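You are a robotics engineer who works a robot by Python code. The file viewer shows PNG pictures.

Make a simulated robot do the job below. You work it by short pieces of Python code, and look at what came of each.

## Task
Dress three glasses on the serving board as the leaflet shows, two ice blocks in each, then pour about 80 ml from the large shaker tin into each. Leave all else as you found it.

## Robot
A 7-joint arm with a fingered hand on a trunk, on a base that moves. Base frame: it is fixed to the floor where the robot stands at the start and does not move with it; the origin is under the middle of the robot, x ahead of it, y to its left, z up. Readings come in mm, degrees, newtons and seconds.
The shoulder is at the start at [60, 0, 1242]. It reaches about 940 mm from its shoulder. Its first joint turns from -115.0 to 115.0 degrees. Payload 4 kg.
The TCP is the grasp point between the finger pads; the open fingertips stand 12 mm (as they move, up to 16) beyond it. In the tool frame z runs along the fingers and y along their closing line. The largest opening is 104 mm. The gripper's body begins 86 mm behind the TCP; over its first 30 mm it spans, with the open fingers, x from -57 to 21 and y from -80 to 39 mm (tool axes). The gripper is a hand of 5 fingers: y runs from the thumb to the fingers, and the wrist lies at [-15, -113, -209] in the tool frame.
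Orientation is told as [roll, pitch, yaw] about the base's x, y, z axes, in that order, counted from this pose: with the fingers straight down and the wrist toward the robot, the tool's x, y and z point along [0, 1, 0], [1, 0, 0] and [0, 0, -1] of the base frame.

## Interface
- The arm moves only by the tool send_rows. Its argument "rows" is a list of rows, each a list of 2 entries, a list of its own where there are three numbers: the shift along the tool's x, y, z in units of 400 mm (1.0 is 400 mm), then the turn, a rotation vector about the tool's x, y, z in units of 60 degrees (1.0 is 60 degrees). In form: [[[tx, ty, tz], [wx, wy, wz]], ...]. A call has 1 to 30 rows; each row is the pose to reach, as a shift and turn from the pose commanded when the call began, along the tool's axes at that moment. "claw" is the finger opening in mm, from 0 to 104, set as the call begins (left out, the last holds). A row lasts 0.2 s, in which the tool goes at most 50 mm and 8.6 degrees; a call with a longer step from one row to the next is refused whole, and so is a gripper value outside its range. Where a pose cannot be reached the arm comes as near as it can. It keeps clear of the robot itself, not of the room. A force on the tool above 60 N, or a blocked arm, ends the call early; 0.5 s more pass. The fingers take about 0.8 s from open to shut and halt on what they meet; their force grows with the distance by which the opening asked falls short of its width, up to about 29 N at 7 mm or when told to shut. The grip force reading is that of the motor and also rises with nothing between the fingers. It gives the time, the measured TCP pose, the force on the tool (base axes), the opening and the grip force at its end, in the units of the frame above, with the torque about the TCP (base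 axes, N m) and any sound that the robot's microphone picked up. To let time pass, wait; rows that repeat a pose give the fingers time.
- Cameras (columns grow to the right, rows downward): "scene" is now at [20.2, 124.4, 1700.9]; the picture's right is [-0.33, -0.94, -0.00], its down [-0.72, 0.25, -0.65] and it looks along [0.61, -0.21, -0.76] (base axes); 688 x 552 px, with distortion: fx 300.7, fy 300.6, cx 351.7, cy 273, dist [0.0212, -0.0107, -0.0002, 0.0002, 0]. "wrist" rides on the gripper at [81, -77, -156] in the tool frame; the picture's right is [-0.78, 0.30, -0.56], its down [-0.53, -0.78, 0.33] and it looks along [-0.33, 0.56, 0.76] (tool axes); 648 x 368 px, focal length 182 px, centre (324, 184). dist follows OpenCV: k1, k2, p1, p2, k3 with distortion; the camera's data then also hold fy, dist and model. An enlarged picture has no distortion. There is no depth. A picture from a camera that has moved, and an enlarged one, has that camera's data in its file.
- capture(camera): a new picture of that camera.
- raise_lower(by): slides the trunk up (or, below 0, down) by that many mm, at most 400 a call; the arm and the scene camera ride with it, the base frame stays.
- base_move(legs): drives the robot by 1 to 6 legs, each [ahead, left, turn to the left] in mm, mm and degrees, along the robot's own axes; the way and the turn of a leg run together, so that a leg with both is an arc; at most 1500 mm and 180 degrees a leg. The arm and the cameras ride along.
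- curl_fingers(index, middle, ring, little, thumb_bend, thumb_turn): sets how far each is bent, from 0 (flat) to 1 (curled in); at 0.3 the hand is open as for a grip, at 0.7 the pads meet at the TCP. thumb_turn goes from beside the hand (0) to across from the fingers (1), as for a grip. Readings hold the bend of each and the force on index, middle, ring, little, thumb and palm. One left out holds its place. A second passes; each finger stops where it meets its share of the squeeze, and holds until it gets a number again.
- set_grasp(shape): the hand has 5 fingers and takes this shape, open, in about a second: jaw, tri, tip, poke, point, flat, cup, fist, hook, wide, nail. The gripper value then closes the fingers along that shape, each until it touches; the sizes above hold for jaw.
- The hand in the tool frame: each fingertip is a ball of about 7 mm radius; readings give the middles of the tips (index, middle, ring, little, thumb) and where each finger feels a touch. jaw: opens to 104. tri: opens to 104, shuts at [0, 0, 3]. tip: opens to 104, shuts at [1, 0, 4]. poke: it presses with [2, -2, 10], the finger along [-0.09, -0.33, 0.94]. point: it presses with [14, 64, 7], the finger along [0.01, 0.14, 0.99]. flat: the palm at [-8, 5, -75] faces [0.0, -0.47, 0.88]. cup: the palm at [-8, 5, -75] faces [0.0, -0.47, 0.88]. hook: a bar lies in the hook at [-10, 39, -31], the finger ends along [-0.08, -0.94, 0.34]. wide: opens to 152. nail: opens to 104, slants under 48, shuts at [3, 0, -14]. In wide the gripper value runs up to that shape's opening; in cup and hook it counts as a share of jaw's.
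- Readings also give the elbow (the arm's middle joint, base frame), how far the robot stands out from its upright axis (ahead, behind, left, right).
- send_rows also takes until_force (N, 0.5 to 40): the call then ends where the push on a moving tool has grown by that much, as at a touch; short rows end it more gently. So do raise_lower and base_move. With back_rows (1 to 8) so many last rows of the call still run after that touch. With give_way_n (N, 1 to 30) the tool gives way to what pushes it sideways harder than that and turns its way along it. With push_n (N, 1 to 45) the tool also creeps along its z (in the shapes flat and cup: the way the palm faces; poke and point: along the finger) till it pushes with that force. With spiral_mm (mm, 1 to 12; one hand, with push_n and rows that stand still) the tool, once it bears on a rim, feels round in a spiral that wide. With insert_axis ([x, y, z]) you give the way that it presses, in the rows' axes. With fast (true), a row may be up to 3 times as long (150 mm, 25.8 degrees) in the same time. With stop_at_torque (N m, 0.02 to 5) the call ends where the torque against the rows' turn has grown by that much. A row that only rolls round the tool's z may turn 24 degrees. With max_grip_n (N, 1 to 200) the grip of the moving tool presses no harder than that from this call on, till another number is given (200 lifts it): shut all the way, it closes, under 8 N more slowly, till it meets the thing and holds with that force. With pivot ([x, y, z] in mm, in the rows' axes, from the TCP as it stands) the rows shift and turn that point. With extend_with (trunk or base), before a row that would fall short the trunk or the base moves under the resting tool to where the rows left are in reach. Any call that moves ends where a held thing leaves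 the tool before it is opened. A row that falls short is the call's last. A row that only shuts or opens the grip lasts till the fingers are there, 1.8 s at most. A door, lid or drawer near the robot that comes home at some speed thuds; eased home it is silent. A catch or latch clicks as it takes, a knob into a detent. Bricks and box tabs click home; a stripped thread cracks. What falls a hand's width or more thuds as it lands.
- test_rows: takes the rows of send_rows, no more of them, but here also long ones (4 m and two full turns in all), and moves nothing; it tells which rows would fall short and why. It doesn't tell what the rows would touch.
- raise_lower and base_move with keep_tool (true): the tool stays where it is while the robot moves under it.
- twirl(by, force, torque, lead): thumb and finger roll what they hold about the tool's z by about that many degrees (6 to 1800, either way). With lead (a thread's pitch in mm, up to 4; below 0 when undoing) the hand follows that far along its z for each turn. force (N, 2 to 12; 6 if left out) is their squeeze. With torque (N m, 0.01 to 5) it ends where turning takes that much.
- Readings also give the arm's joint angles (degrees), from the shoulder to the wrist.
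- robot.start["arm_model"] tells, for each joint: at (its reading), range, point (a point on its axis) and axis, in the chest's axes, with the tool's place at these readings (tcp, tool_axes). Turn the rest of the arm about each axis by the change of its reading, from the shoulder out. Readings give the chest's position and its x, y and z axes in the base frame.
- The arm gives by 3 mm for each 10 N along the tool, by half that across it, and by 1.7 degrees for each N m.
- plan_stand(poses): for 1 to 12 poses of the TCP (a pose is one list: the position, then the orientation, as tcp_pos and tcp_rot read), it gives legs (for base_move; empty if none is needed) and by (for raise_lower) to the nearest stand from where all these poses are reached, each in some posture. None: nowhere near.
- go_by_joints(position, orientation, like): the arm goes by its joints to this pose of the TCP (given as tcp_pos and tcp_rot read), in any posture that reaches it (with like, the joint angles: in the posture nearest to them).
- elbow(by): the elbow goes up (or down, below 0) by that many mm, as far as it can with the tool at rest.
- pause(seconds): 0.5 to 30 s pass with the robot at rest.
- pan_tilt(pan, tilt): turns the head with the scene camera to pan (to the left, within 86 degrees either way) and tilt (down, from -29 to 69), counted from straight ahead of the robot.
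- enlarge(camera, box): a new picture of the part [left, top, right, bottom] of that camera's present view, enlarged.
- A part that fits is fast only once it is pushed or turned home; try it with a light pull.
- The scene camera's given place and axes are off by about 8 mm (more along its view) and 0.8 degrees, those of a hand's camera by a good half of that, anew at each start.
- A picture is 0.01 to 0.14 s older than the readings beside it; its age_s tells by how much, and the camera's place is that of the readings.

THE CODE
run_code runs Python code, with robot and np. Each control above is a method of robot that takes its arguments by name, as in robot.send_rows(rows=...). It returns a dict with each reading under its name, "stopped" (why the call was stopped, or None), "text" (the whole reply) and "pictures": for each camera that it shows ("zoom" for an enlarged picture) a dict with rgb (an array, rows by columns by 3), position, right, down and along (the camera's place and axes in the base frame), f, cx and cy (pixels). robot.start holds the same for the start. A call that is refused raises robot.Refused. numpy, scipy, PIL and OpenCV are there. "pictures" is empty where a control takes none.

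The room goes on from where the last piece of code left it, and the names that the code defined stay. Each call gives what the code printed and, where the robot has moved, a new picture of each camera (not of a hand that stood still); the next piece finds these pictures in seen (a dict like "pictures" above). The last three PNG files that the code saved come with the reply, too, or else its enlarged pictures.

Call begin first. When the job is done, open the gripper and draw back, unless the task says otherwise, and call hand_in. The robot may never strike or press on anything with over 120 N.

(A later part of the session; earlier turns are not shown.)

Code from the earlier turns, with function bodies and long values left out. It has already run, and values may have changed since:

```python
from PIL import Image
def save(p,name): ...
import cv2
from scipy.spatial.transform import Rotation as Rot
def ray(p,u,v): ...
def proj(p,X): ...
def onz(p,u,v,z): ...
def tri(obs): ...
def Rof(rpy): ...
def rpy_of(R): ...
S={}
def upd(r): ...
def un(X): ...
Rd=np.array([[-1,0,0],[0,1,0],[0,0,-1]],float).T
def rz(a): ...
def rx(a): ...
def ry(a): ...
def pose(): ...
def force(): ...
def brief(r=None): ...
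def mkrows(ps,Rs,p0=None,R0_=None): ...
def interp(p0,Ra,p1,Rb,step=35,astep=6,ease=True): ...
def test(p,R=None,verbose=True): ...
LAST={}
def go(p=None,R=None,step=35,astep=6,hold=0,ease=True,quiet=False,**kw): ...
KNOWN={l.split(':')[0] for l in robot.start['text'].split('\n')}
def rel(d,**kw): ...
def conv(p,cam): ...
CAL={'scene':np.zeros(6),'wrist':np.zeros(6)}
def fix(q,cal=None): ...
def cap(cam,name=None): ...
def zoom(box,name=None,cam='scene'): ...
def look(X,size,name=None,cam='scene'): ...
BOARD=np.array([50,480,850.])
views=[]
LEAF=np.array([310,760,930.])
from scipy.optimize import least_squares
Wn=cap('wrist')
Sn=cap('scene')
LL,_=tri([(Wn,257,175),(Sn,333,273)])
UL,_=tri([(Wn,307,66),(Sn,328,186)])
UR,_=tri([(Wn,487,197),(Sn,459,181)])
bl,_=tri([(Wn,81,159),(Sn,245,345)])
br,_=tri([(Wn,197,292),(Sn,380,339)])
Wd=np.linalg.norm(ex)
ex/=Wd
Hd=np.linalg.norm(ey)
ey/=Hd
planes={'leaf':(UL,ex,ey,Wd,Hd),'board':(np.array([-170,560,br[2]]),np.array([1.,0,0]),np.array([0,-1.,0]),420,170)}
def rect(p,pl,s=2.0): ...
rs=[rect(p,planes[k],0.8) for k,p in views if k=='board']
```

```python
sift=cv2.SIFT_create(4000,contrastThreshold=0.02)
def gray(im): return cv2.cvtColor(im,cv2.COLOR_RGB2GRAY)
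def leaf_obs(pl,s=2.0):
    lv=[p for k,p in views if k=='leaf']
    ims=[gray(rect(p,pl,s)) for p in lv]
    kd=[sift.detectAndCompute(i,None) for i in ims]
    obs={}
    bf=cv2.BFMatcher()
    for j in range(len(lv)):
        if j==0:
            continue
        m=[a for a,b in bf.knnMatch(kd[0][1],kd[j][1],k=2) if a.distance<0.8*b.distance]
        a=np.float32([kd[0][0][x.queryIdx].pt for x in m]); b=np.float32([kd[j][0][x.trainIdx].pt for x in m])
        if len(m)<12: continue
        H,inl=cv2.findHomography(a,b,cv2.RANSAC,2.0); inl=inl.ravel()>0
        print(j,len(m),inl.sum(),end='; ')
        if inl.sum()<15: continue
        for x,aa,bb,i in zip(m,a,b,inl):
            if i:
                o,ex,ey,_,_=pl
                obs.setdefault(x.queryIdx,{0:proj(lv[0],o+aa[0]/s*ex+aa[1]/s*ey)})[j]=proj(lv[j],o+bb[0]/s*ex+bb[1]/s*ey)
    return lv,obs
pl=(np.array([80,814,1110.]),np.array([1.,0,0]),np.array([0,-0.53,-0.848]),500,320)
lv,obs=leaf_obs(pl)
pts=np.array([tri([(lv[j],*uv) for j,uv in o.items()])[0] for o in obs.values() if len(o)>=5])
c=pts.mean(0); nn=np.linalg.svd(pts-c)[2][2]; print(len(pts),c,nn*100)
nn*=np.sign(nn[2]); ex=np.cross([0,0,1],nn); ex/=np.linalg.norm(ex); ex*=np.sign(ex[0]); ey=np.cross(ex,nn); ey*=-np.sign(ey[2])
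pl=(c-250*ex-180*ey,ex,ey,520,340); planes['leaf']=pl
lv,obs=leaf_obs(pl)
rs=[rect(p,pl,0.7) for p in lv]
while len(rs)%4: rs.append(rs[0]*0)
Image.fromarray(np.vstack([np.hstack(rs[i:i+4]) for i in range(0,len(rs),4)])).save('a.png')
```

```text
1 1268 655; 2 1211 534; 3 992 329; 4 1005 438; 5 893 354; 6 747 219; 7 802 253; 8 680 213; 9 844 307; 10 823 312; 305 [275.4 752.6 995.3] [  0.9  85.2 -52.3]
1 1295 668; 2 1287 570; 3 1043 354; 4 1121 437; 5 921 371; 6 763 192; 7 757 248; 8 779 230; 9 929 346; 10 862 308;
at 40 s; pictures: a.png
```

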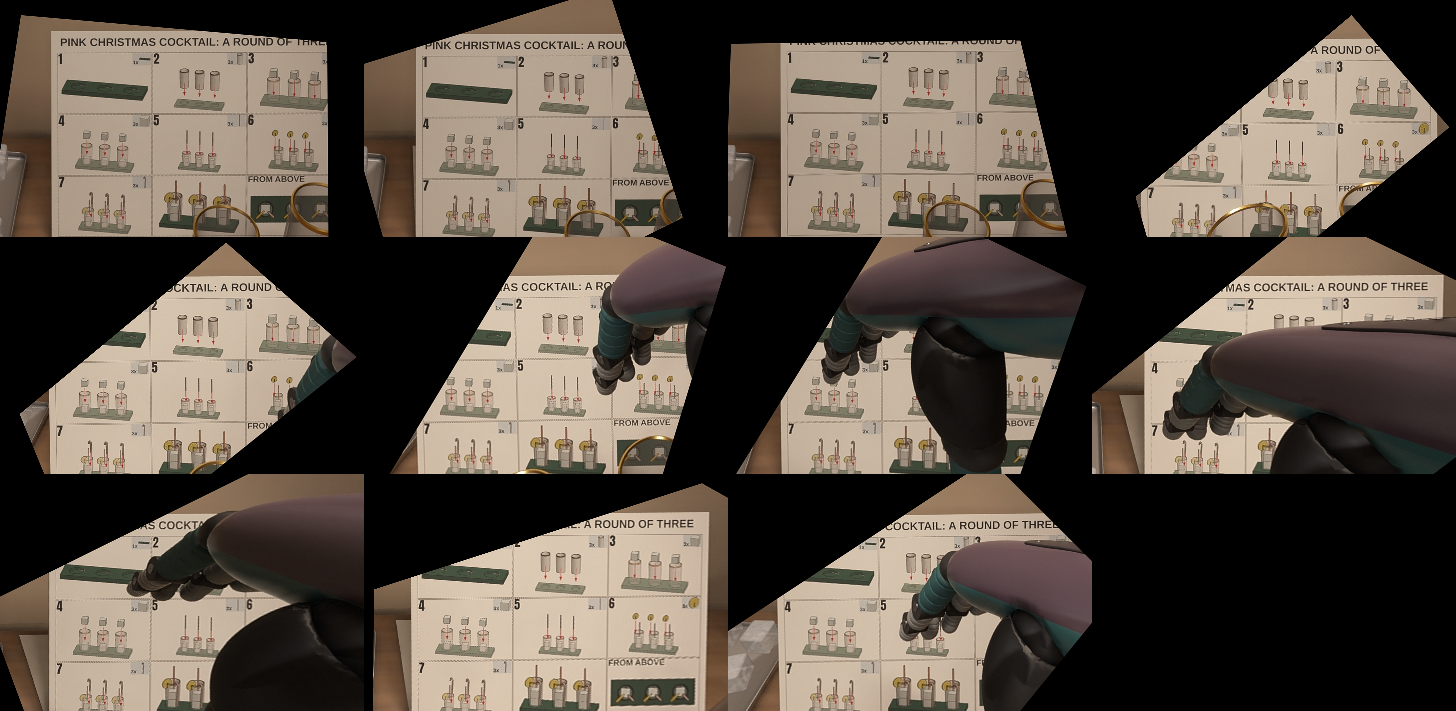

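```python
from scipy import ndimage as ndi
from scipy.optimize import minimize
def circfit(im,c0,r0,s,rng=14):
    g=ndi.gaussian_filter(gray(im).astype(float),1.0); gy,gx=np.gradient(g)
    valid=ndi.binary_erosion(im.sum(2)>0,iterations=4)
    th=np.linspace(0,2*np.pi,120,endpoint=False); cs,sn=np.cos(th),np.sin(th)
    def sc(c):
        x=c[0]+c[2]*cs; y=c[1]+c[2]*sn
        v=np.abs(ndi.map_coordinates(gx,[y,x],order=1)*cs+ndi.map_coordinates(gy,[y,x],order=1)*sn)
        return -np.mean(np.sqrt(np.minimum(v,8))*ndi.map_coordinates(valid.astype(float),[y,x],order=0))
    best=min(((c0[0]+i,c0[1]+j,r0) for i in range(-rng*2,rng*2+1,2) for j in range(-rng*2,rng*2+1,2)),key=sc)
    r=minimize(sc,best,method='Nelder-Mead',options=dict(initial_simplex=np.array(best)+np.vstack([np.zeros(3),np.eye(3)])))
    x=r.x[0]+r.x[2]*cs; y=r.x[1]+r.x[2]*sn
    return r.x,-r.fun,ndi.map_coordinates(valid.astype(float),[y,x],order=0).mean()
bv=[p for k,p in views if k=='board']; plb=planes['board']; bobs={0:{},1:{},2:{}}; dr=[]
for j,p in enumerate(bv):
    im=rect(p,plb,2.0); d=im.copy()
    for k,c0 in enumerate([(75/0.8*2*0.97,72/.8*2),(164/.8*2,75/.8*2),(268/.8*2,78/.8*2)]):
        if k==0: c0=(62/.8*2,72/.8*2)
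        c,sc,val=circfit(im,c0,75,2.0,18)
        if val>0.95 and sc>1.3 and 70<c[2]<80:
            bobs[k][j]=proj(p,plb[0]+c[0]/2*plb[1]+c[1]/2*plb[2]); cv2.circle(d,(int(c[0]*16),int(c[1]*16)),int(c[2]*16),(255,0,0),1,cv2.LINE_AA,4)
        print(j,k,c/2,round(sc,2),round(val,2),end=' | ')
    print(); dr.append(cv2.resize(d,None,fx=.6,fy=.6,interpolation=cv2.INTER_AREA))
dr.append(dr[0]*0)
Image.fromarray(np.vstack([np.hstack(dr[i:i+3]) for i in range(0,len(dr),3)])).save('b.png')
```

```text
0 0 [71.4 82.4 37.8] 2.42 1.0 | 0 1 [201.9  86.6  38. ] 2.54 1.0 | 0 2 [332.2  90.8  38.1] 2.61 1.0 | 
1 0 [72.  87.3 37.7] 2.45 1.0 | 1 1 [202.3  91.3  38. ] 2.53 1.0 | 1 2 [332.2  95.6  38. ] 2.66 1.0 | 
2 0 [73.2 80.  37.8] 2.4 1.0 | 2 1 [203.7  84.2  38. ] 2.51 1.0 | 2 2 [334.   88.2  38.1] 2.57 1.0 | 
3 0 [59.5 72.  37.5] 0.0 0.0 | 3 1 [212.3 100.8  36.8] 1.22 0.49 | 3 2 [339.  104.2  37. ] 2.4 1.0 | 
4 0 [80.4 97.3 37.9] 0.73 0.3 | 4 1 [208.2 100.   36.7] 2.67 1.0 | 4 2 [335.  103.   37.5] 2.83 1.0 | 
5 0 [91.7 91.8 37. ] 2.58 1.0 | 5 1 [217.4  94.9  36.9] 2.6 1.0 | 5 2 [343.4  97.6  36.8] 2.5 1.0 | 
6 0 [81.8 91.9 37.2] 2.6 1.0 | 6 1 [208.9  95.   37.3] 2.76 1.0 | 6 2 [336.   98.5  37.5] 2.83 1.0 | 
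7 0 [74.5 94.9 36.9] 2.83 1.0 | 7 1 [201.   97.8  37.5] 2.83 1.0 | 7 2 [328.1 102.3  37.7] 2.41 1.0 | 
8 0 [59.5 72.  37.5] 0.0 0.0 | 8 1 [223.   71.   35.2] 0.22 0.12 | 8 2 [349.5  71.   30.6] 0.53 0.44 | 
9 0 [68.7 94.2 37.4] 2.76 1.0 | 9 1 [197.   96.8  37.5] 2.83 1.0 | 9 2 [324.  100.8  37.4] 2.75 1.0 | 
10 0 [87.7 93.  36.5] 2.59 1.0 | 10 1 [213.   96.6  36.9] 2.7 1.0 | 10 2 [339.9  99.2  37. ] 2.54 1.0 |
at 40 s; pictures: b.png
```

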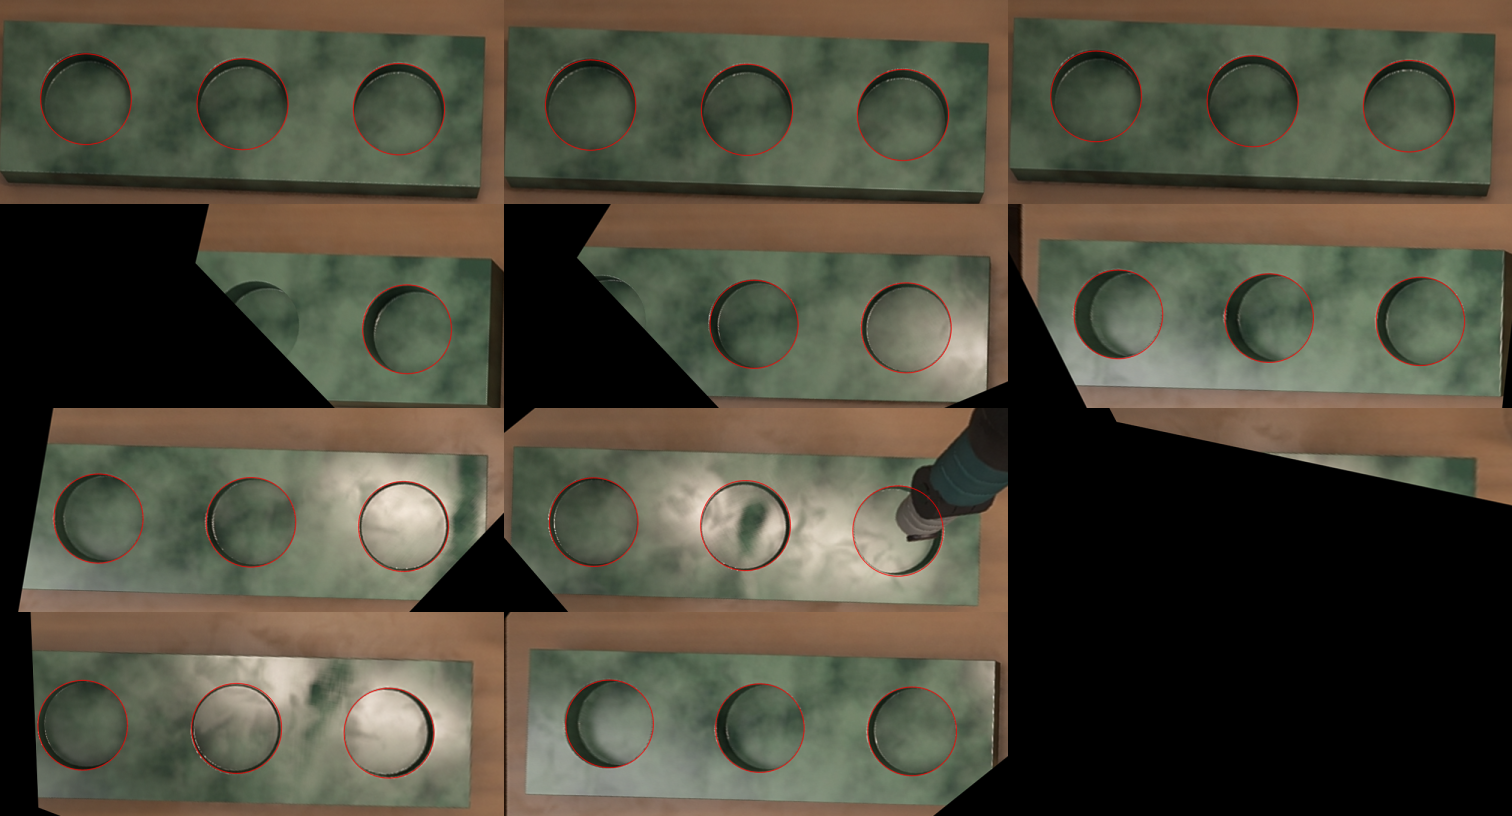

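```python
keys=[k for k,o in obs.items() if len(o)>=6]
rng_=np.random.default_rng(0); keys=list(rng_.permutation(keys)[:70])
nv=len(lv)
def camj(p,cal,dj):
    q=dict(p); return fix(q,{q['cam']:cal[q['cam']]+dj})
def unpack(x):
    cal={'scene':x[:6],'wrist':x[6:12]}; dv=x[12:12+6*nv].reshape(nv,6); r=x[12+6*nv:]
    return cal,dv,r[:7],r[7:].reshape(-1,3)
LO=[[(i,obs[k][j]) for i,k in enumerate(keys) if j in obs[k]] for j in range(nv)]
LOi=[np.array([i for i,_ in l]) for l in LO]; LOuv=[np.array([u for _,u in l]) for l in LO]
def res(x):
    cal,dv,b,P=unpack(x); out=[]
    for j in range(nv):
        if len(LOi[j]): out.append(((proj(camj(lv[j],cal,dv[j]),P[LOi[j]])-LOuv[j])/0.7).ravel())
        c=camj(bv[j],cal,dv[j])
        for k in range(3):
            if j in bobs[k]: out.append((proj(c,[b[2*k],b[2*k+1],b[6]])-bobs[k][j])/0.4)
    out.append((dv/np.array([.7,.7,.7,.15,.15,.15])).ravel())
    out.append(cal['scene']/np.array([6,6,9,.7,.7,.7])); out.append(cal['wrist']/np.array([4,4,5,.4,.4,.4]))
    return np.concatenate(out)
P=np.array([tri([(lv[j],*uv) for j,uv in obs[k].items()])[0] for k in keys])
x0=np.concatenate([np.zeros(12+6*nv),[-95,470,35,466,162,462,865],P.ravel()])
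sol=least_squares(res,x0,loss='soft_l1',x_scale='jac',max_nfev=40)
cal,dv,b,P=unpack(sol.x); np.set_printoptions(precision=2)
print(cal); print(dv); print(b); print(np.sqrt(np.mean(sol.fun**2)))
C=np.linalg.inv(sol.jac.T@sol.jac); sd=np.sqrt(np.diag(C)); print(sd[:12],sd[12+6*nv:19+6*nv]); np.set_printoptions(precision=1)
```

```text
{'scene': array([-2.3 ,  4.82,  8.96, -0.19, -0.14, -0.36]), 'wrist': array([-0.2 , -5.72,  4.  ,  0.26, -0.1 ,  0.16])}
[[ 0.07  0.08 -0.17 -0.03  0.02 -0.01]
 [-0.07 -0.09  0.21  0.05 -0.03  0.01]
 [-0.04  0.06  0.   -0.03  0.   -0.02]
 [-0.29  0.16  0.44 -0.02 -0.02 -0.09]
 [-0.51 -0.38  0.09 -0.02 -0.02  0.08]
 [ 0.04  0.31  0.27  0.01  0.03  0.14]
 [-0.26 -0.13  0.03  0.03 -0.02 -0.03]
 [ 0.05 -0.33 -0.61  0.07 -0.05 -0.13]
 [ 0.18  0.5   0.53 -0.06  0.04  0.04]
 [ 0.39  0.13 -0.07 -0.03  0.04 -0.03]
 [ 0.34 -0.34 -0.99  0.05  0.    0.04]]
[-101.44  473.15   28.67  469.97  158.55  466.71  861.05]
0.25487762979931744
[1.79 1.77 2.11 0.14 0.13 0.14 1.32 0.98 1.34 0.11 0.11 0.12] [1.2  1.29 1.05 1.18 0.98 1.12 1.8 ]
at 40 s; pictures: none, as the robot has not moved
```

```python
CAL.update({k:v.copy() for k,v in cal.items()})
for k,p in views: fix(p)
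REC=np.array([[b[0],b[1]],[b[2],b[3]],[b[4],b[5]]]); ZB=b[6]
go([560,470,1160],rz(10)@Rd,hold=1)
GS=look([380,590,920],330,'a.png'); GW=look([380,590,920],420,'b.png','wrist')
GS3=look([760,730,930],420,'c.png')
```

```text
t 42.0 p [ 561.5  471.1 1162.3] eul [-0.  -0.1 10.2] F [ 0.   0.  -0.3] w 103.7 gf 0.0 J [ 35.  27. -18.  96.  54.  51. -92.] stop None
at 42 s; pictures: scene, wrist, a.png, b.png, c.png
```

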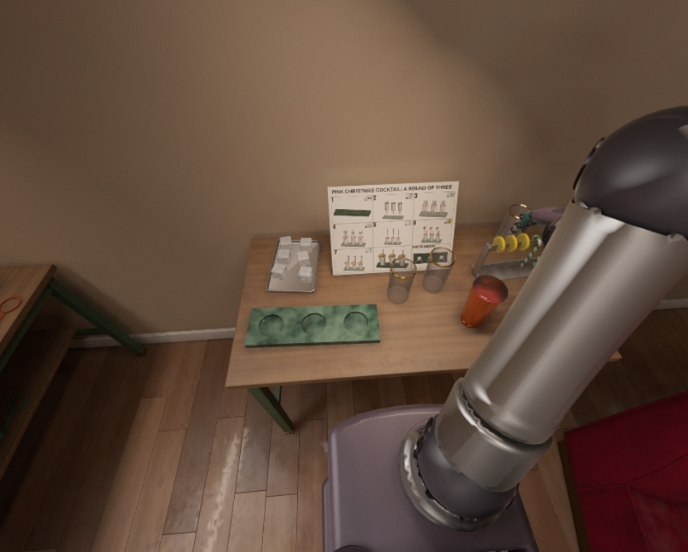

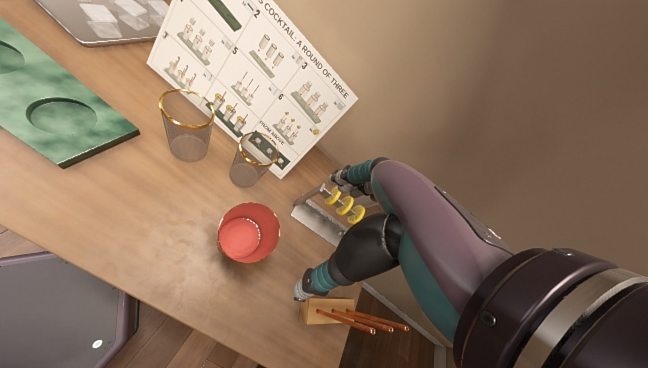

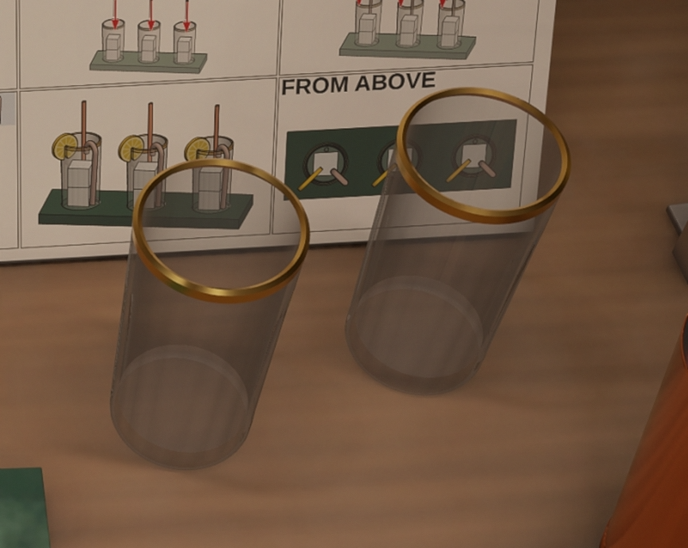

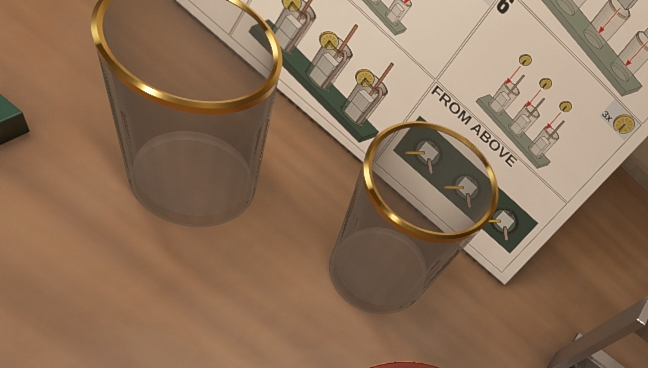

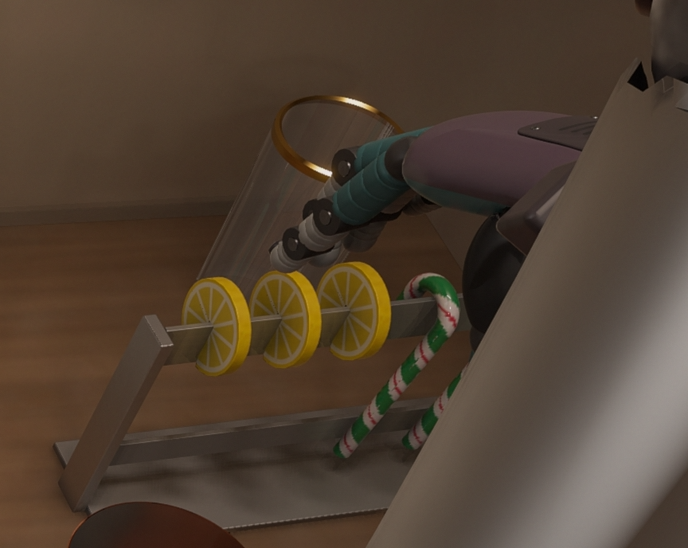

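```python
def goldmask(im):
    h=cv2.cvtColor(im,cv2.COLOR_RGB2HSV).astype(int)
    return (h[...,0]>=13)&(h[...,0]<=25)&(h[...,1]>150)&(h[...,2]>55)
def rays(p,uv):
    d=np.outer((uv[:,0]-p['cx'])/p['f'],p['right'])+np.outer((uv[:,1]-p['cy'])/p['f'],p['down'])+p['along']
    return d/np.linalg.norm(d,axis=1)[:,None]
def circ(c,r,n=200):
    th=np.linspace(0,2*np.pi,n,endpoint=False); return np.array(c)+r*np.stack([np.cos(th),np.sin(th),0*th],1)
from scipy.spatial import cKDTree
def rimfit(ps,c0,r0=35,fixz=None,fixr=None,tol=(14,7,4.5),maskf=goldmask):
    x=np.array(list(c0)+[r0],float)
    allp=[np.argwhere(maskf(p['rgb']))[:,::-1].astype(float) for p in ps]
    def dist(x,p,uv):
        c=proj(p,circ(x[:3],x[3],720)); d,i=cKDTree(c).query(uv)
        t=c[(i+1)%720]-c[i-1]; t/=np.linalg.norm(t,axis=1)[:,None]+1e-9; e=uv-c[i]
        return (t[:,0]*e[:,1]-t[:,1]*e[:,0])*((x[:3]-p['position'])@p['along'])/p['f'],d*((x[:3]-p['position'])@p['along'])/p['f']
    for t in tol:
        sel=[uv[dist(x,p,uv)[1]<t] for p,uv in zip(ps,allp)]
        sel=[s[::max(1,len(s)//600)] for s in sel]
        def f(x):
            o=[dist(x,p,s)[0] for p,s in zip(ps,sel) if len(s)]
            if fixz is not None: o.append([(x[2]-fixz)*100])
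            if fixr is not None: o.append([(x[3]-fixr)*100])
            return np.concatenate(o)
        s=least_squares(f,x,loss='soft_l1',f_scale=2,diff_step=1e-4); x=s.x
    print('rim',x,'n',[len(s) for s in sel],'rms',np.sqrt(np.mean(s.fun**2)).round(2))
    return x
def draw(p,curves,name,col=(0,255,255),scale=1):
    im=p['rgb'].copy()
    if scale!=1: im=cv2.resize(im,None,fx=scale,fy=scale,interpolation=cv2.INTER_CUBIC)
    for c in curves:
        c=np.atleast_2d(c); uv=(np.atleast_2d(proj(p,c))+.5)*scale-.5
        if len(uv)==1: cv2.drawMarker(im,tuple(int(round(v)) for v in uv[0]),col,cv2.MARKER_CROSS,9,1)
        else: cv2.polylines(im,[np.round(uv*16).astype(np.int32)],len(uv)>20,col,1,cv2.LINE_AA,4)
    if name: Image.fromarray(im).save(name)
    return im
print(tri([(GS,221,229),(GW,187,45)]),tri([(GS,484,153),(GW,430,180)]))
g1=rimfit([GS,GW],tri([(GS,221,229),(GW,187,45)])[0]); g2=rimfit([GS,GW],tri([(GS,484,153),(GW,430,180)])[0])
# table height from the board's lower corner
print(tri([(GS,41,468),(GW,21,112)]), tri([(GW,30,131),(bv[10],497,285)]))
cs=[circ(g[:3],g[3]) for g in(g1,g2)]+[circ([g[0],g[1],843],32) for g in(g1,g2)]
draw(GS,cs,'a.png');draw(GW,cs,'b.png');
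```

```text
(array([306.2, 564.9, 990.3]), array([0.6, 0.6])) (array([433. , 599.5, 992.8]), array([0., 0.]))
rim [306.4 568.  988.2  37.7] n [661, 719] rms 1.65
rim [434.  603.2 989.2  37.8] n [677, 708] rms 1.49
(array([229.5, 526.1, 862.6]), array([0.3, 0.3])) (array([228.8, 527.5, 839.9]), array([0.1, 0.1]))
at 42 s; pictures: a.png, b.png
```

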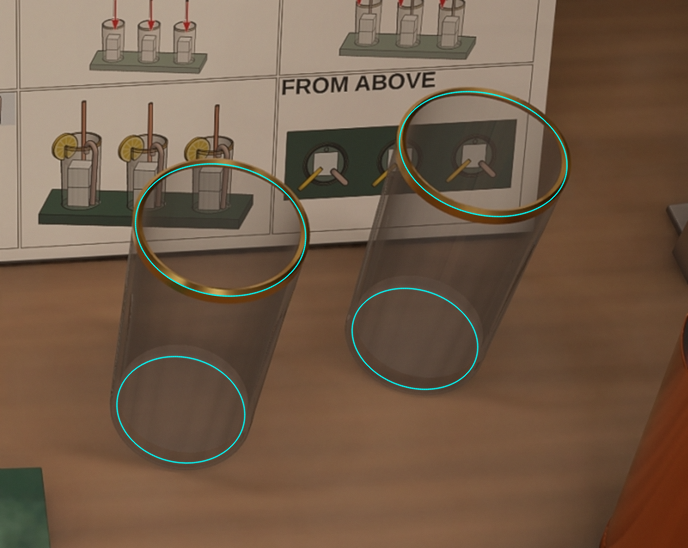

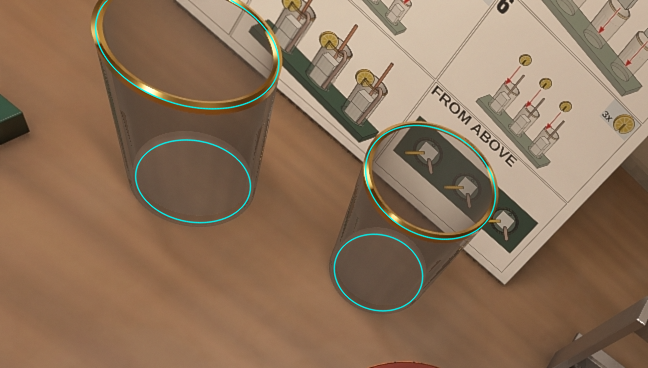

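```python
ZT=840.5
def fing():
    print({k:S[k] for k in S if k in('shape','bend','finger forces','fingertips','gripper_width','finger_force') or 'touch' in k})
def claw(w,n=4,**kw):
    r=upd(robot.send_rows(rows=[[[0,0,0],[0,0,0]]]*n,claw=w,**kw)); LAST['r']=r
    extra=[l for l in r['text'].split('\n') if l.split(':')[0] not in KNOWN]
    if extra: print('  >>',extra)
    return r
def fine(p,R=None,tol=0.8,n=2,**kw):
    R=pose()[1] if R is None else R
    go(p,R,quiet=True,hold=1,**kw)
    for i in range(n):
        q,Q=pose()
        if S['stopped'] or (np.linalg.norm(q-p)<tol and np.degrees(np.linalg.norm(Rot.from_matrix(Q.T@R).as_rotvec()))<0.35): break
        go(p,R,quiet=True,hold=1)
    brief()
upd(robot.set_grasp(shape='tri')); fing()
for w in (78,40,8,104): claw(w); fing()
fine(np.array([g1[0]-2,g1[1],1040]),Rd)
a_=look([g1[0],g1[1],990],260,'a.png','wrist'); b_=look([g1[0],g1[1],990],260,'b.png')
print(rimfit([a_,b_,GS,GW],g1[:3],37.7))
```

```text
{'gripper_width': 102.1, 'finger_force': 0.2, 'shape': 'tri', 'bend': [0.31, 0.3, 0.93, 0.92, 0.3, 0.97], 'finger forces': [0.1, 0.0, 0.1, 0.0, 0.0, 0.0], 'fingertips': [[8.5, 57.9, 2.9], [-9.7, 59.1, 4.5], [-25.6, -8.1, -52.3], [-37.1, -9.4, -55.8], [-0.1, -59.3, 1.4]]}
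{'gripper_width': 80.2, 'finger_force': 0.0, 'shape': 'tri', 'bend': [0.4, 0.4, 0.95, 0.96, 0.39, 0.99], 'finger forces': [0.1, 0.0, 0.0, 0.1, 0.0, 0.1], 'fingertips': [[8.5, 45.5, 3.7], [-9.1, 46.4, 3.2], [-24.8, -7.0, -54.5], [-38.1, -8.1, -63.3], [0.1, -46.4, 2.9]]}
{'gripper_width': 39.4, 'finger_force': 0.1, 'shape': 'tri', 'bend': [0.55, 0.55, 0.95, 0.96, 0.56, 1.0], 'finger forces': [0.0, 0.0, 0.0, 0.0, 0.1, 0.0], 'fingertips': [[8.6, 26.7, 3.8], [-9.0, 27.2, 4.6], [-24.8, -7.0, -54.5], [-35.7, -7.8, -62.4], [0.0, -28.3, 2.9]]}
{'gripper_width': 6.7, 'finger_force': 0.1, 'shape': 'tri', 'bend': [0.66, 0.67, 0.95, 0.97, 0.68, 1.0], 'finger forces': [0.0, 0.1, 0.1, 0.0, 0.1, 0.0], 'fingertips': [[9.3, 11.4, 3.9], [-9.1, 10.9, 3.6], [-24.7, -6.5, -56.5], [-37.2, -7.5, -62.8], [-0.1, -10.6, 3.0]]}
{'gripper_width': 102.8, 'finger_force': 0.1, 'shape': 'tri', 'bend': [0.32, 0.3, 0.95, 0.96, 0.33, 0.97], 'finger forces': [0.1, 0.0, 0.1, 0.1, 0.0, 0.1], 'fingertips': [[8.6, 56.8, 4.3], [-9.2, 60.1, 4.3], [-24.2, -6.9, -54.5], [-36.9, -7.9, -61.8], [-0.4, -60.1, 1.4]]}
t 54.0 p [ 305.3  567.7 1040. ] eul [-0.1  0.  -0.2] F [0.5 0.  0.4] w 102.8 gf 0.1 J [  11.   34.    2.  110.   98.    4. -106.] stop None
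rim [306.7 568.5 988.1  37.7] n [606, 655, 662, 719] rms 1.75
[306.7 568.5 988.1  37.7]
at 54 s; pictures: scene, wrist, a.png, b.png
```

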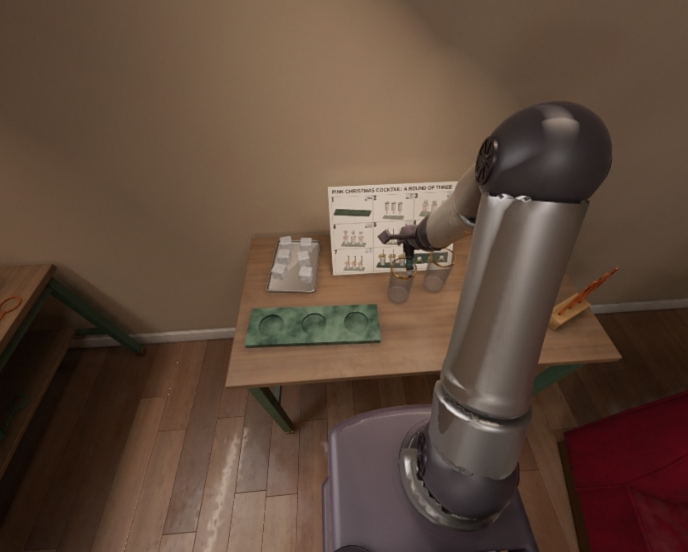

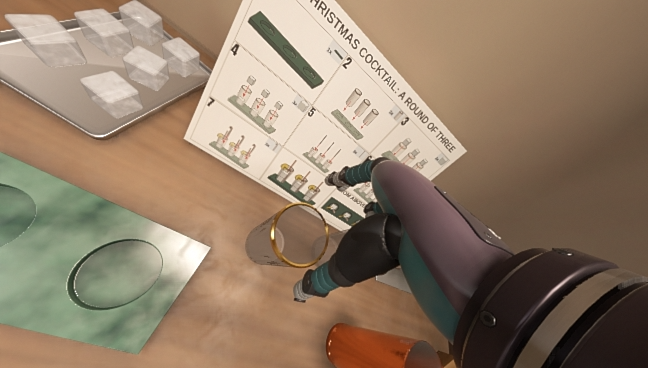

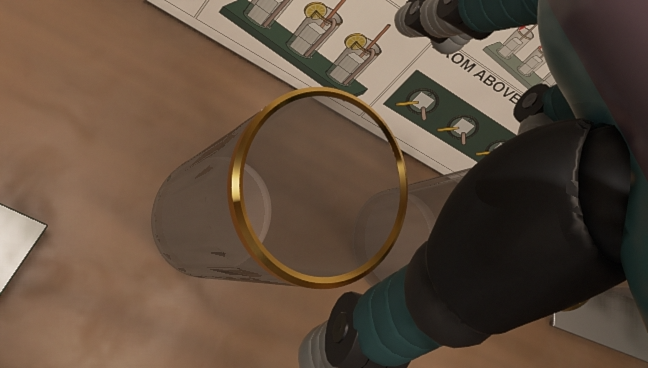

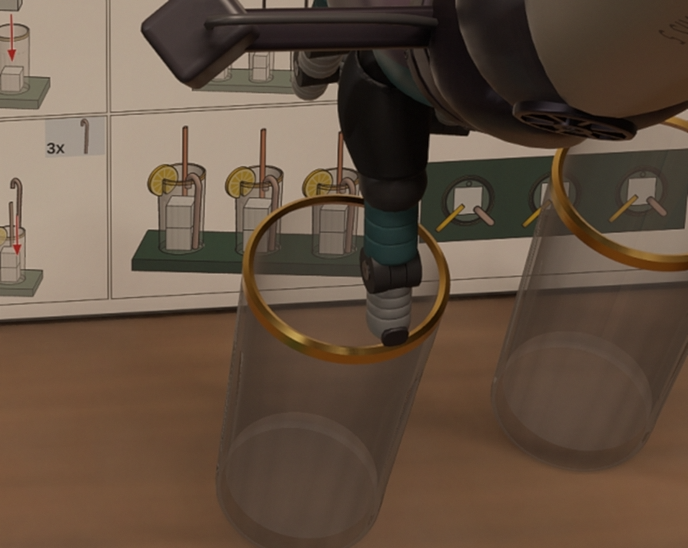

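```python
fine(np.array([306.6,568.5,1010]),Rd)
go([306.6,568.5,974],Rd,step=5,until_force=2.5); fing()
a_=look([g1[0],g1[1],990],260,'a.png','wrist')
```

```text
t 56.5 p [ 306.6  568.2 1009. ] eul [-0.4  0.   0.3] F [ 0.3  0.6 -0.7] w 102.8 gf 0.1 J [   1.   39.  -10.  110.  114.   11. -118.] stop None
t 58.8 p [307.  569.1 975.2] eul [ 0.1 -0.1  0.1] F [ 0.1  0.5 -0.1] w 102.8 gf 0.1 J [  -5.   45.  -18.  109.  126.   18. -126.] stop None
{'gripper_width': 102.8, 'finger_force': 0.1, 'shape': 'tri', 'bend': [0.32, 0.3, 0.95, 0.96, 0.33, 0.97], 'finger forces': [0.0, 0.1, 0.0, 0.0, 0.1, 0.0], 'fingertips': [[8.6, 56.8, 4.3], [-9.2, 60.1, 4.3], [-24.2, -6.9, -54.5], [-36.9, -7.9, -61.8], [-0.4, -60.1, 1.4]]}
at 59 s; pictures: scene, wrist, a.png
```

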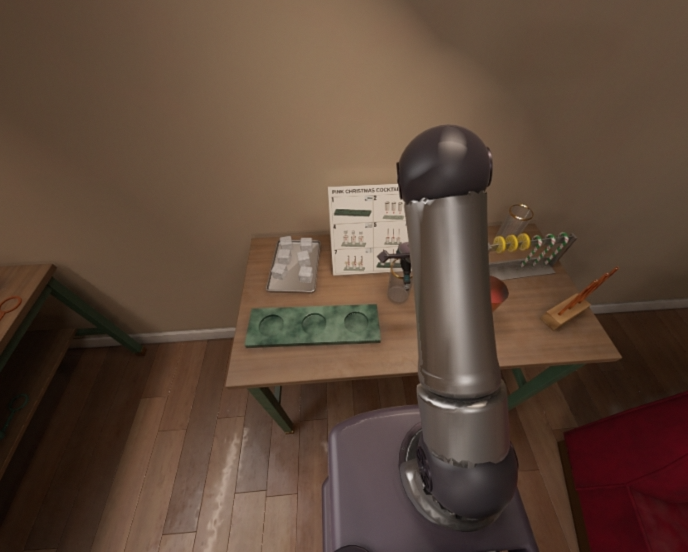

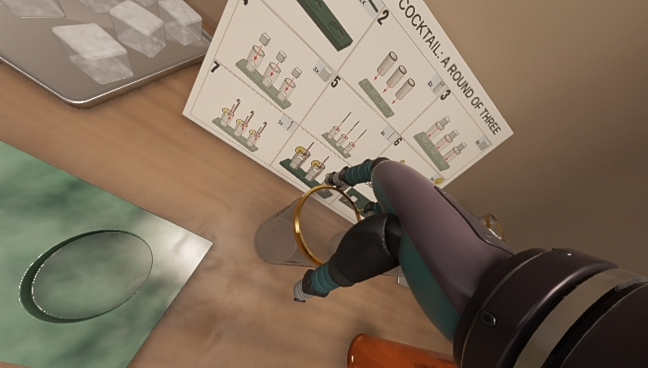

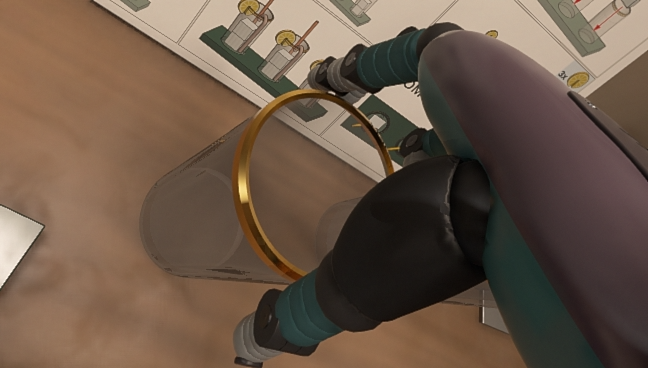

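```python
def meanF(t=1.0):
    r=upd(robot.pause(seconds=t)); return un(r.get('mean force',r['ft_force']))
F0=meanF(1); print(F0)
claw(60,6,max_grip_n=16); fing(); brief()
a_=look([g1[0],g1[1],990],260,'a.png','wrist')
print(rimfit([a_],g1[:3],37.7,fixr=37.7))
```

```text
[ 0.1  0.1 -0.1]
  >> ['touch: [[7.0, 37.8, 4.0], [-7.9, 38.5, 4.0], -, -, [0.0, -36.7, 2.8]]']
{'gripper_width': 71.6, 'finger_force': 15.9, 'shape': 'tri', 'bend': [0.42, 0.42, 1.0, 1.0, 0.43, 0.99], 'finger forces': [5.5, 8.0, 0.0, 0.1, 14.7, 0.0], 'fingertips': [[9.2, 42.8, 3.5], [-9.5, 43.0, 3.6], [-24.8, -5.8, -63.7], [-37.2, -6.6, -70.1], [0.1, -42.0, 3.6]], 'touch': [[7.0, 37.8, 4.0], [-7.9, 38.5, 4.0], None, None, [0.0, -36.7, 2.8]]}
t 61.7 p [306.9 568.7 975. ] eul [ 0.  -0.1  0.2] F [ 0.8 -1.   0. ] w 71.6 gf 15.9 J [  -5.   45.  -18.  109.  126.   18. -126.] stop None
rim [306.3 569.5 991.1  37.7] n [616] rms 1.82
[306.3 569.5 991.1  37.7]
at 62 s; pictures: scene, wrist, a.png
```

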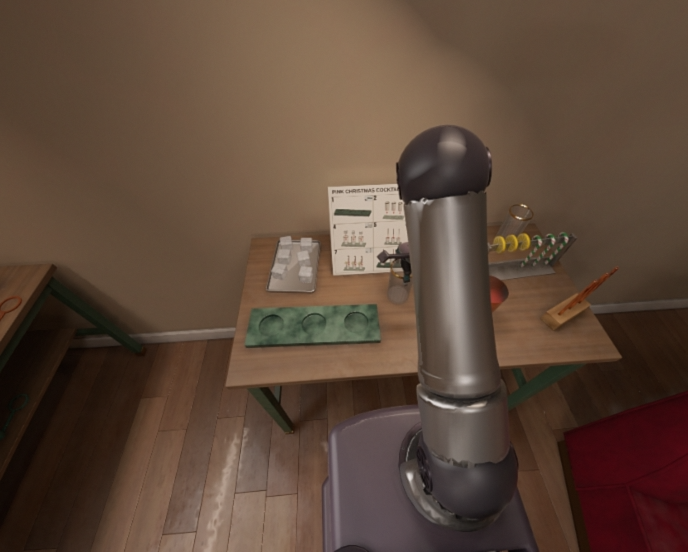

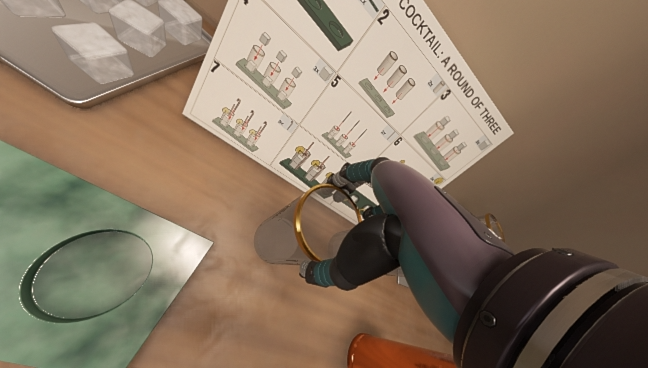

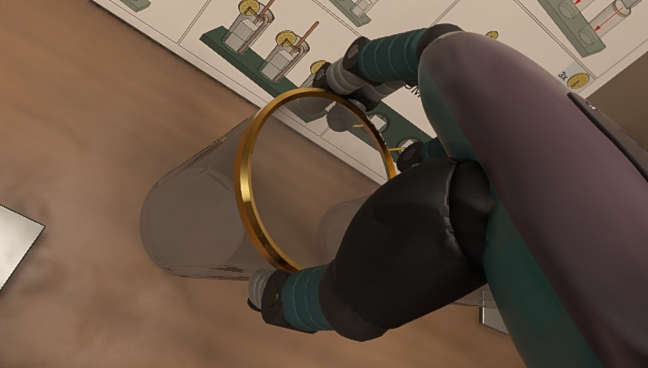

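```python
KNOWN.add('touch')
box_=None
before=a_
rel([0,0,15],step=4); print(meanF(1)); fing()
rel([0,0,35],step=8)
after=look(pose()[0]+[-0.5,-0.7,15],260,'a.png','wrist')
Image.fromarray(np.vstack([before['rgb'],after['rgb']])).save('a.png')
```

```text
t 63.3 p [308.2 568.4 991.9] eul [ 0.1 -0.1  0.1] F [ 0.4  0.  -4.1] w 71.6 gf 16.3 J [  -3.   42.  -16.  110.  123.   16. -124.] stop None
[-0.1  0.1 -3.9]
{'gripper_width': 71.6, 'finger_force': 16.1, 'shape': 'tri', 'bend': [0.42, 0.42, 1.0, 1.0, 0.44, 0.99], 'finger forces': [6.0, 8.1, 0.0, 0.0, 14.2, 0.0], 'fingertips': [[9.2, 42.8, 3.5], [-9.5, 43.0, 3.6], [-25.2, -3.6, -65.5], [-36.9, -4.3, -71.0], [0.1, -42.0, 3.6]], 'touch': [[7.1, 39.0, 4.1], [-8.3, 39.5, 4.2], None, None, [0.6, -36.3, 3.2]]}
t 66.2 p [ 308.5  568.9 1025.2] eul [ 0.1 -0.1  0.1] F [ 0.4  0.2 -4.2] w 71.5 gf 16.2 J [   4.   36.   -7.  110.  109.    9. -114.] stop None
at 66 s; pictures: scene, wrist, a.png
```

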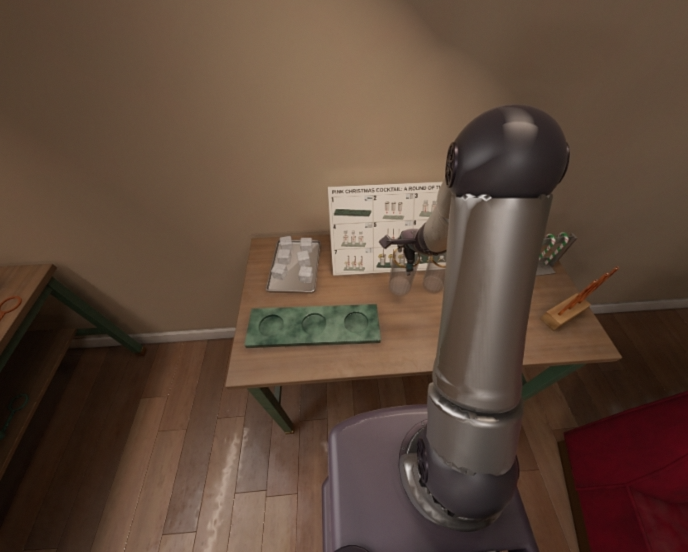

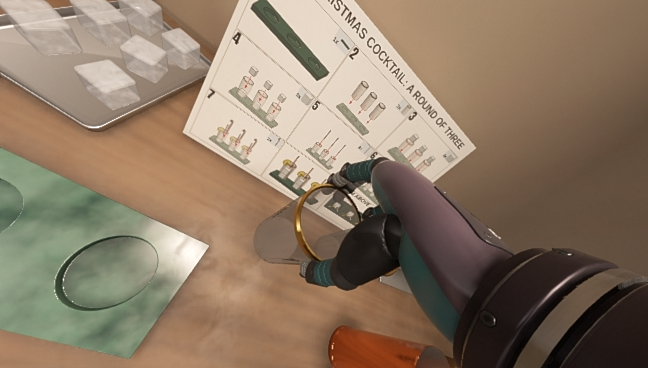

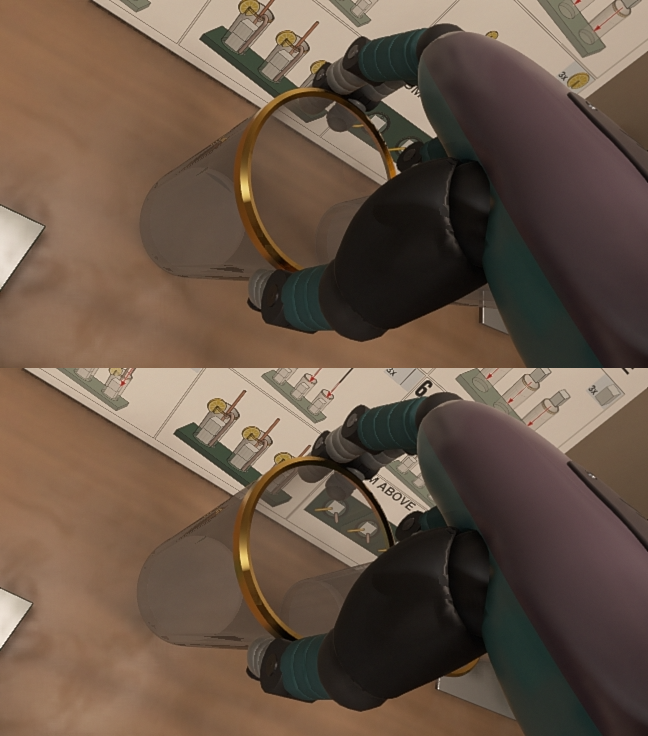

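```python
rel([0,0,15],step=10,quiet=True)
test([REC[0,0],REC[0,1],1040],Rd)
go([REC[0,0],REC[0,1],1040],Rd,step=25)
fine(np.array([REC[0,0],REC[0,1],1003]),Rd,step=10)
def chk_glass(k):
    p,R=pose(); bot=p+R@np.array([0,0,134.5])
    a_=look(bot,200,None,'wrist'); b_=look(bot,200,None)
    cs=[circ([*REC[k],ZB],38),circ(bot,34.8)]
    save(a_,'c.png'); draw(a_,cs,'a.png',scale=1.5); im=draw(b_,cs,None); Image.fromarray(np.hstack([b_['rgb'],im])).save('b.png')
    return a_,b_
a_,b_=chk_glass(0)
```

```text
every row is in reach
fingertips at the last pose, as now bent (base frame): [[257.0, 461.0, 1038.0], [271.0, 449.0, 1038.0], [251.0, 403.0, 1108.0], [260.0, 395.0, 1113.0], [207.0, 392.0, 1039.0]]
t 72.0 p [-104.   473.7 1041.5] eul [ 0.   0.2 -0.2] F [-0.3  0.3 -3. ] w 70.3 gf 16.3 J [-64.  42. -21.  98. 141. -23. -94.] stop None
  !! off by 3.0 0.3
t 75.2 p [-102.8  473.3 1004. ] eul [ 0.1 -0.2  0.1] F [ 0.7 -0.  -3. ] w 70.3 gf 15.4 J [-67.  48. -25.  98. 141. -18. -91.] stop None
at 75 s; pictures: scene, wrist, c.png, a.png, b.png
```

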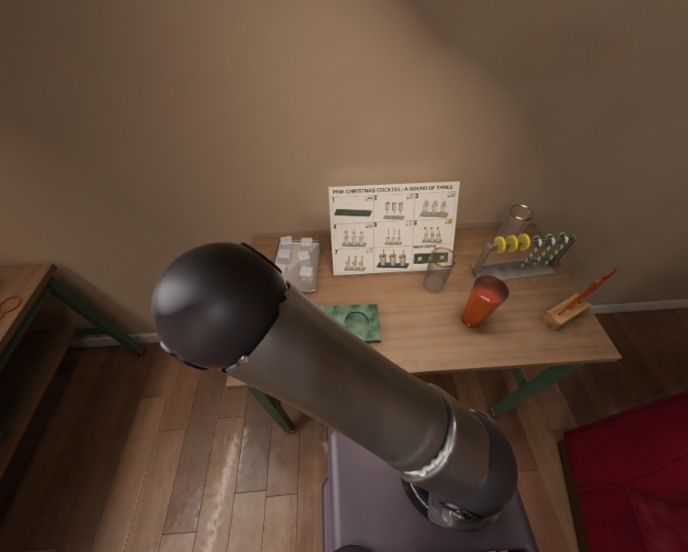

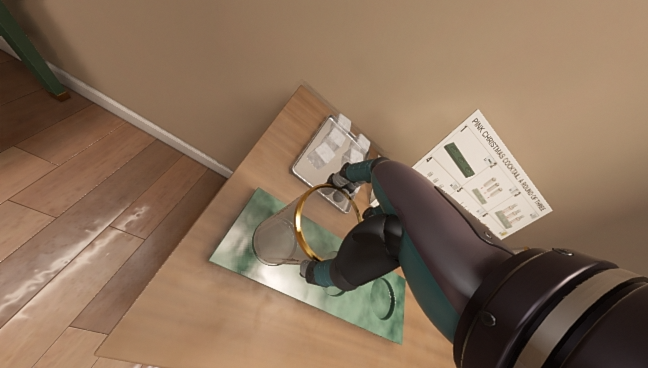

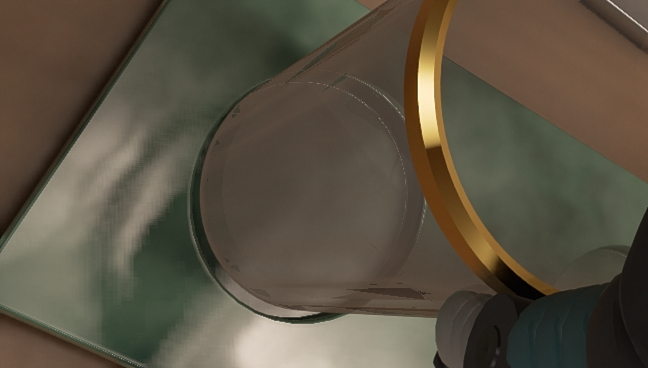

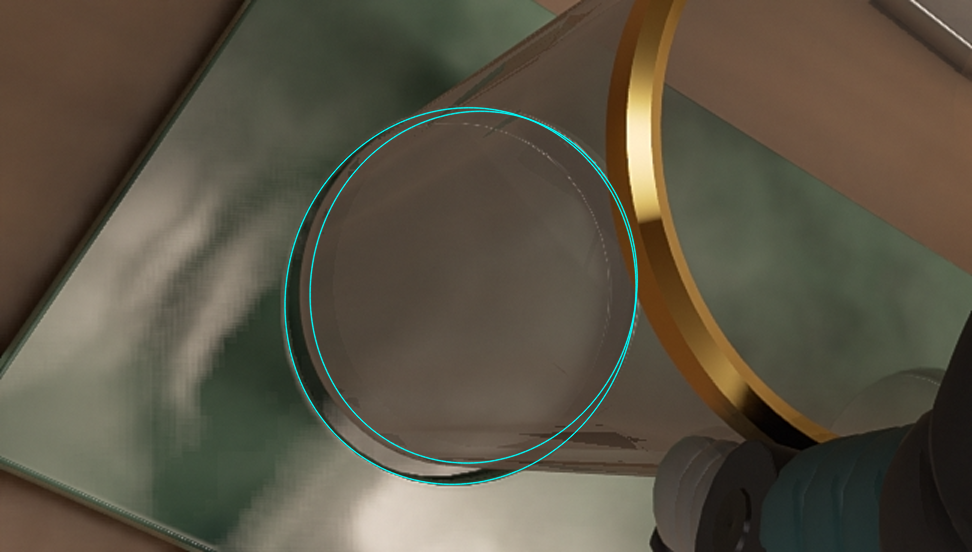

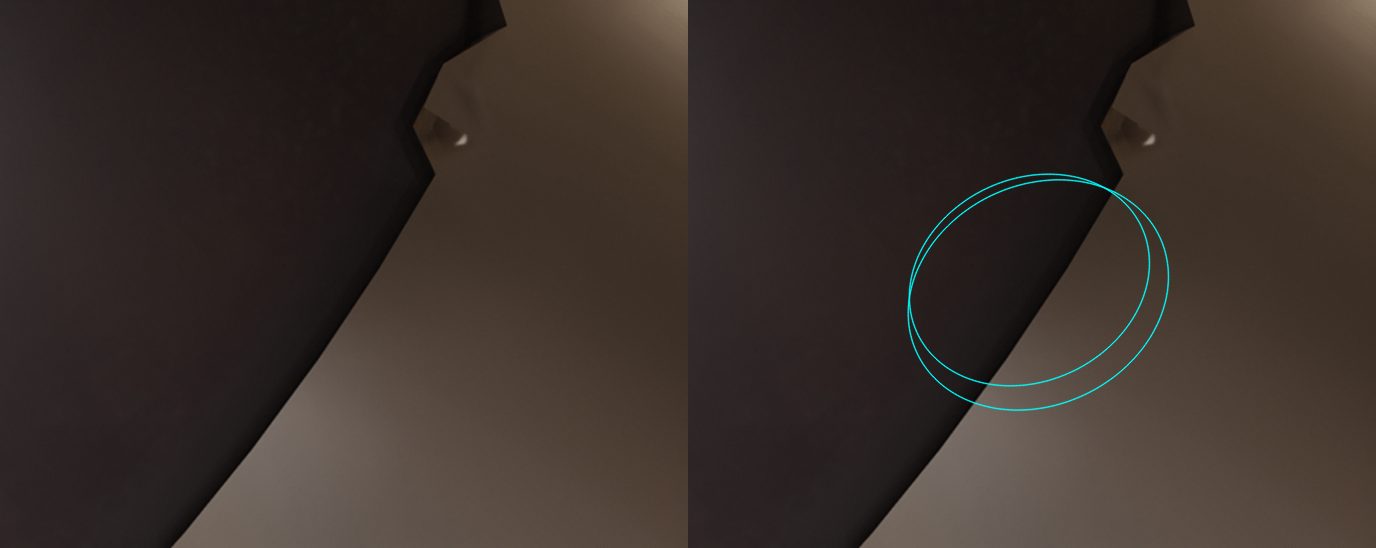

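```python
go([REC[0,0]+0.5,REC[0,1],980],Rd,step=2.5,until_force=3.5,ease=False); print(meanF(0.6)); brief()
a_,b_=chk_glass(0)
```

```text
t 76.8 p [-102.8  472.1  996.5] eul [-0.  -0.2  0.2] F [-0.5  1.5 -1.7] w 69.3 gf 16.5 J [-67.  49. -25.  98. 140. -17. -90.] stop stopped in row 6: the force on the tool changed by as much as was asked; the commanded pose now lies on the row's line, as far along as the tool got
  >> ["stopped in row 6: the force on the tool changed by as much as was asked; the commanded pose now lies on the row's line, as far along as the tool got"]
[-0.3  0.3 -2.3]
t 77.4 p [-103.1  472.1  996.7] eul [ 0.1 -0.2  0.1] F [-0.4  0.4 -2.2] w 69.6 gf 16.2 J [-67.  49. -25.  98. 140. -17. -90.] stop None
at 77 s; pictures: scene, wrist, c.png, a.png, b.png
```

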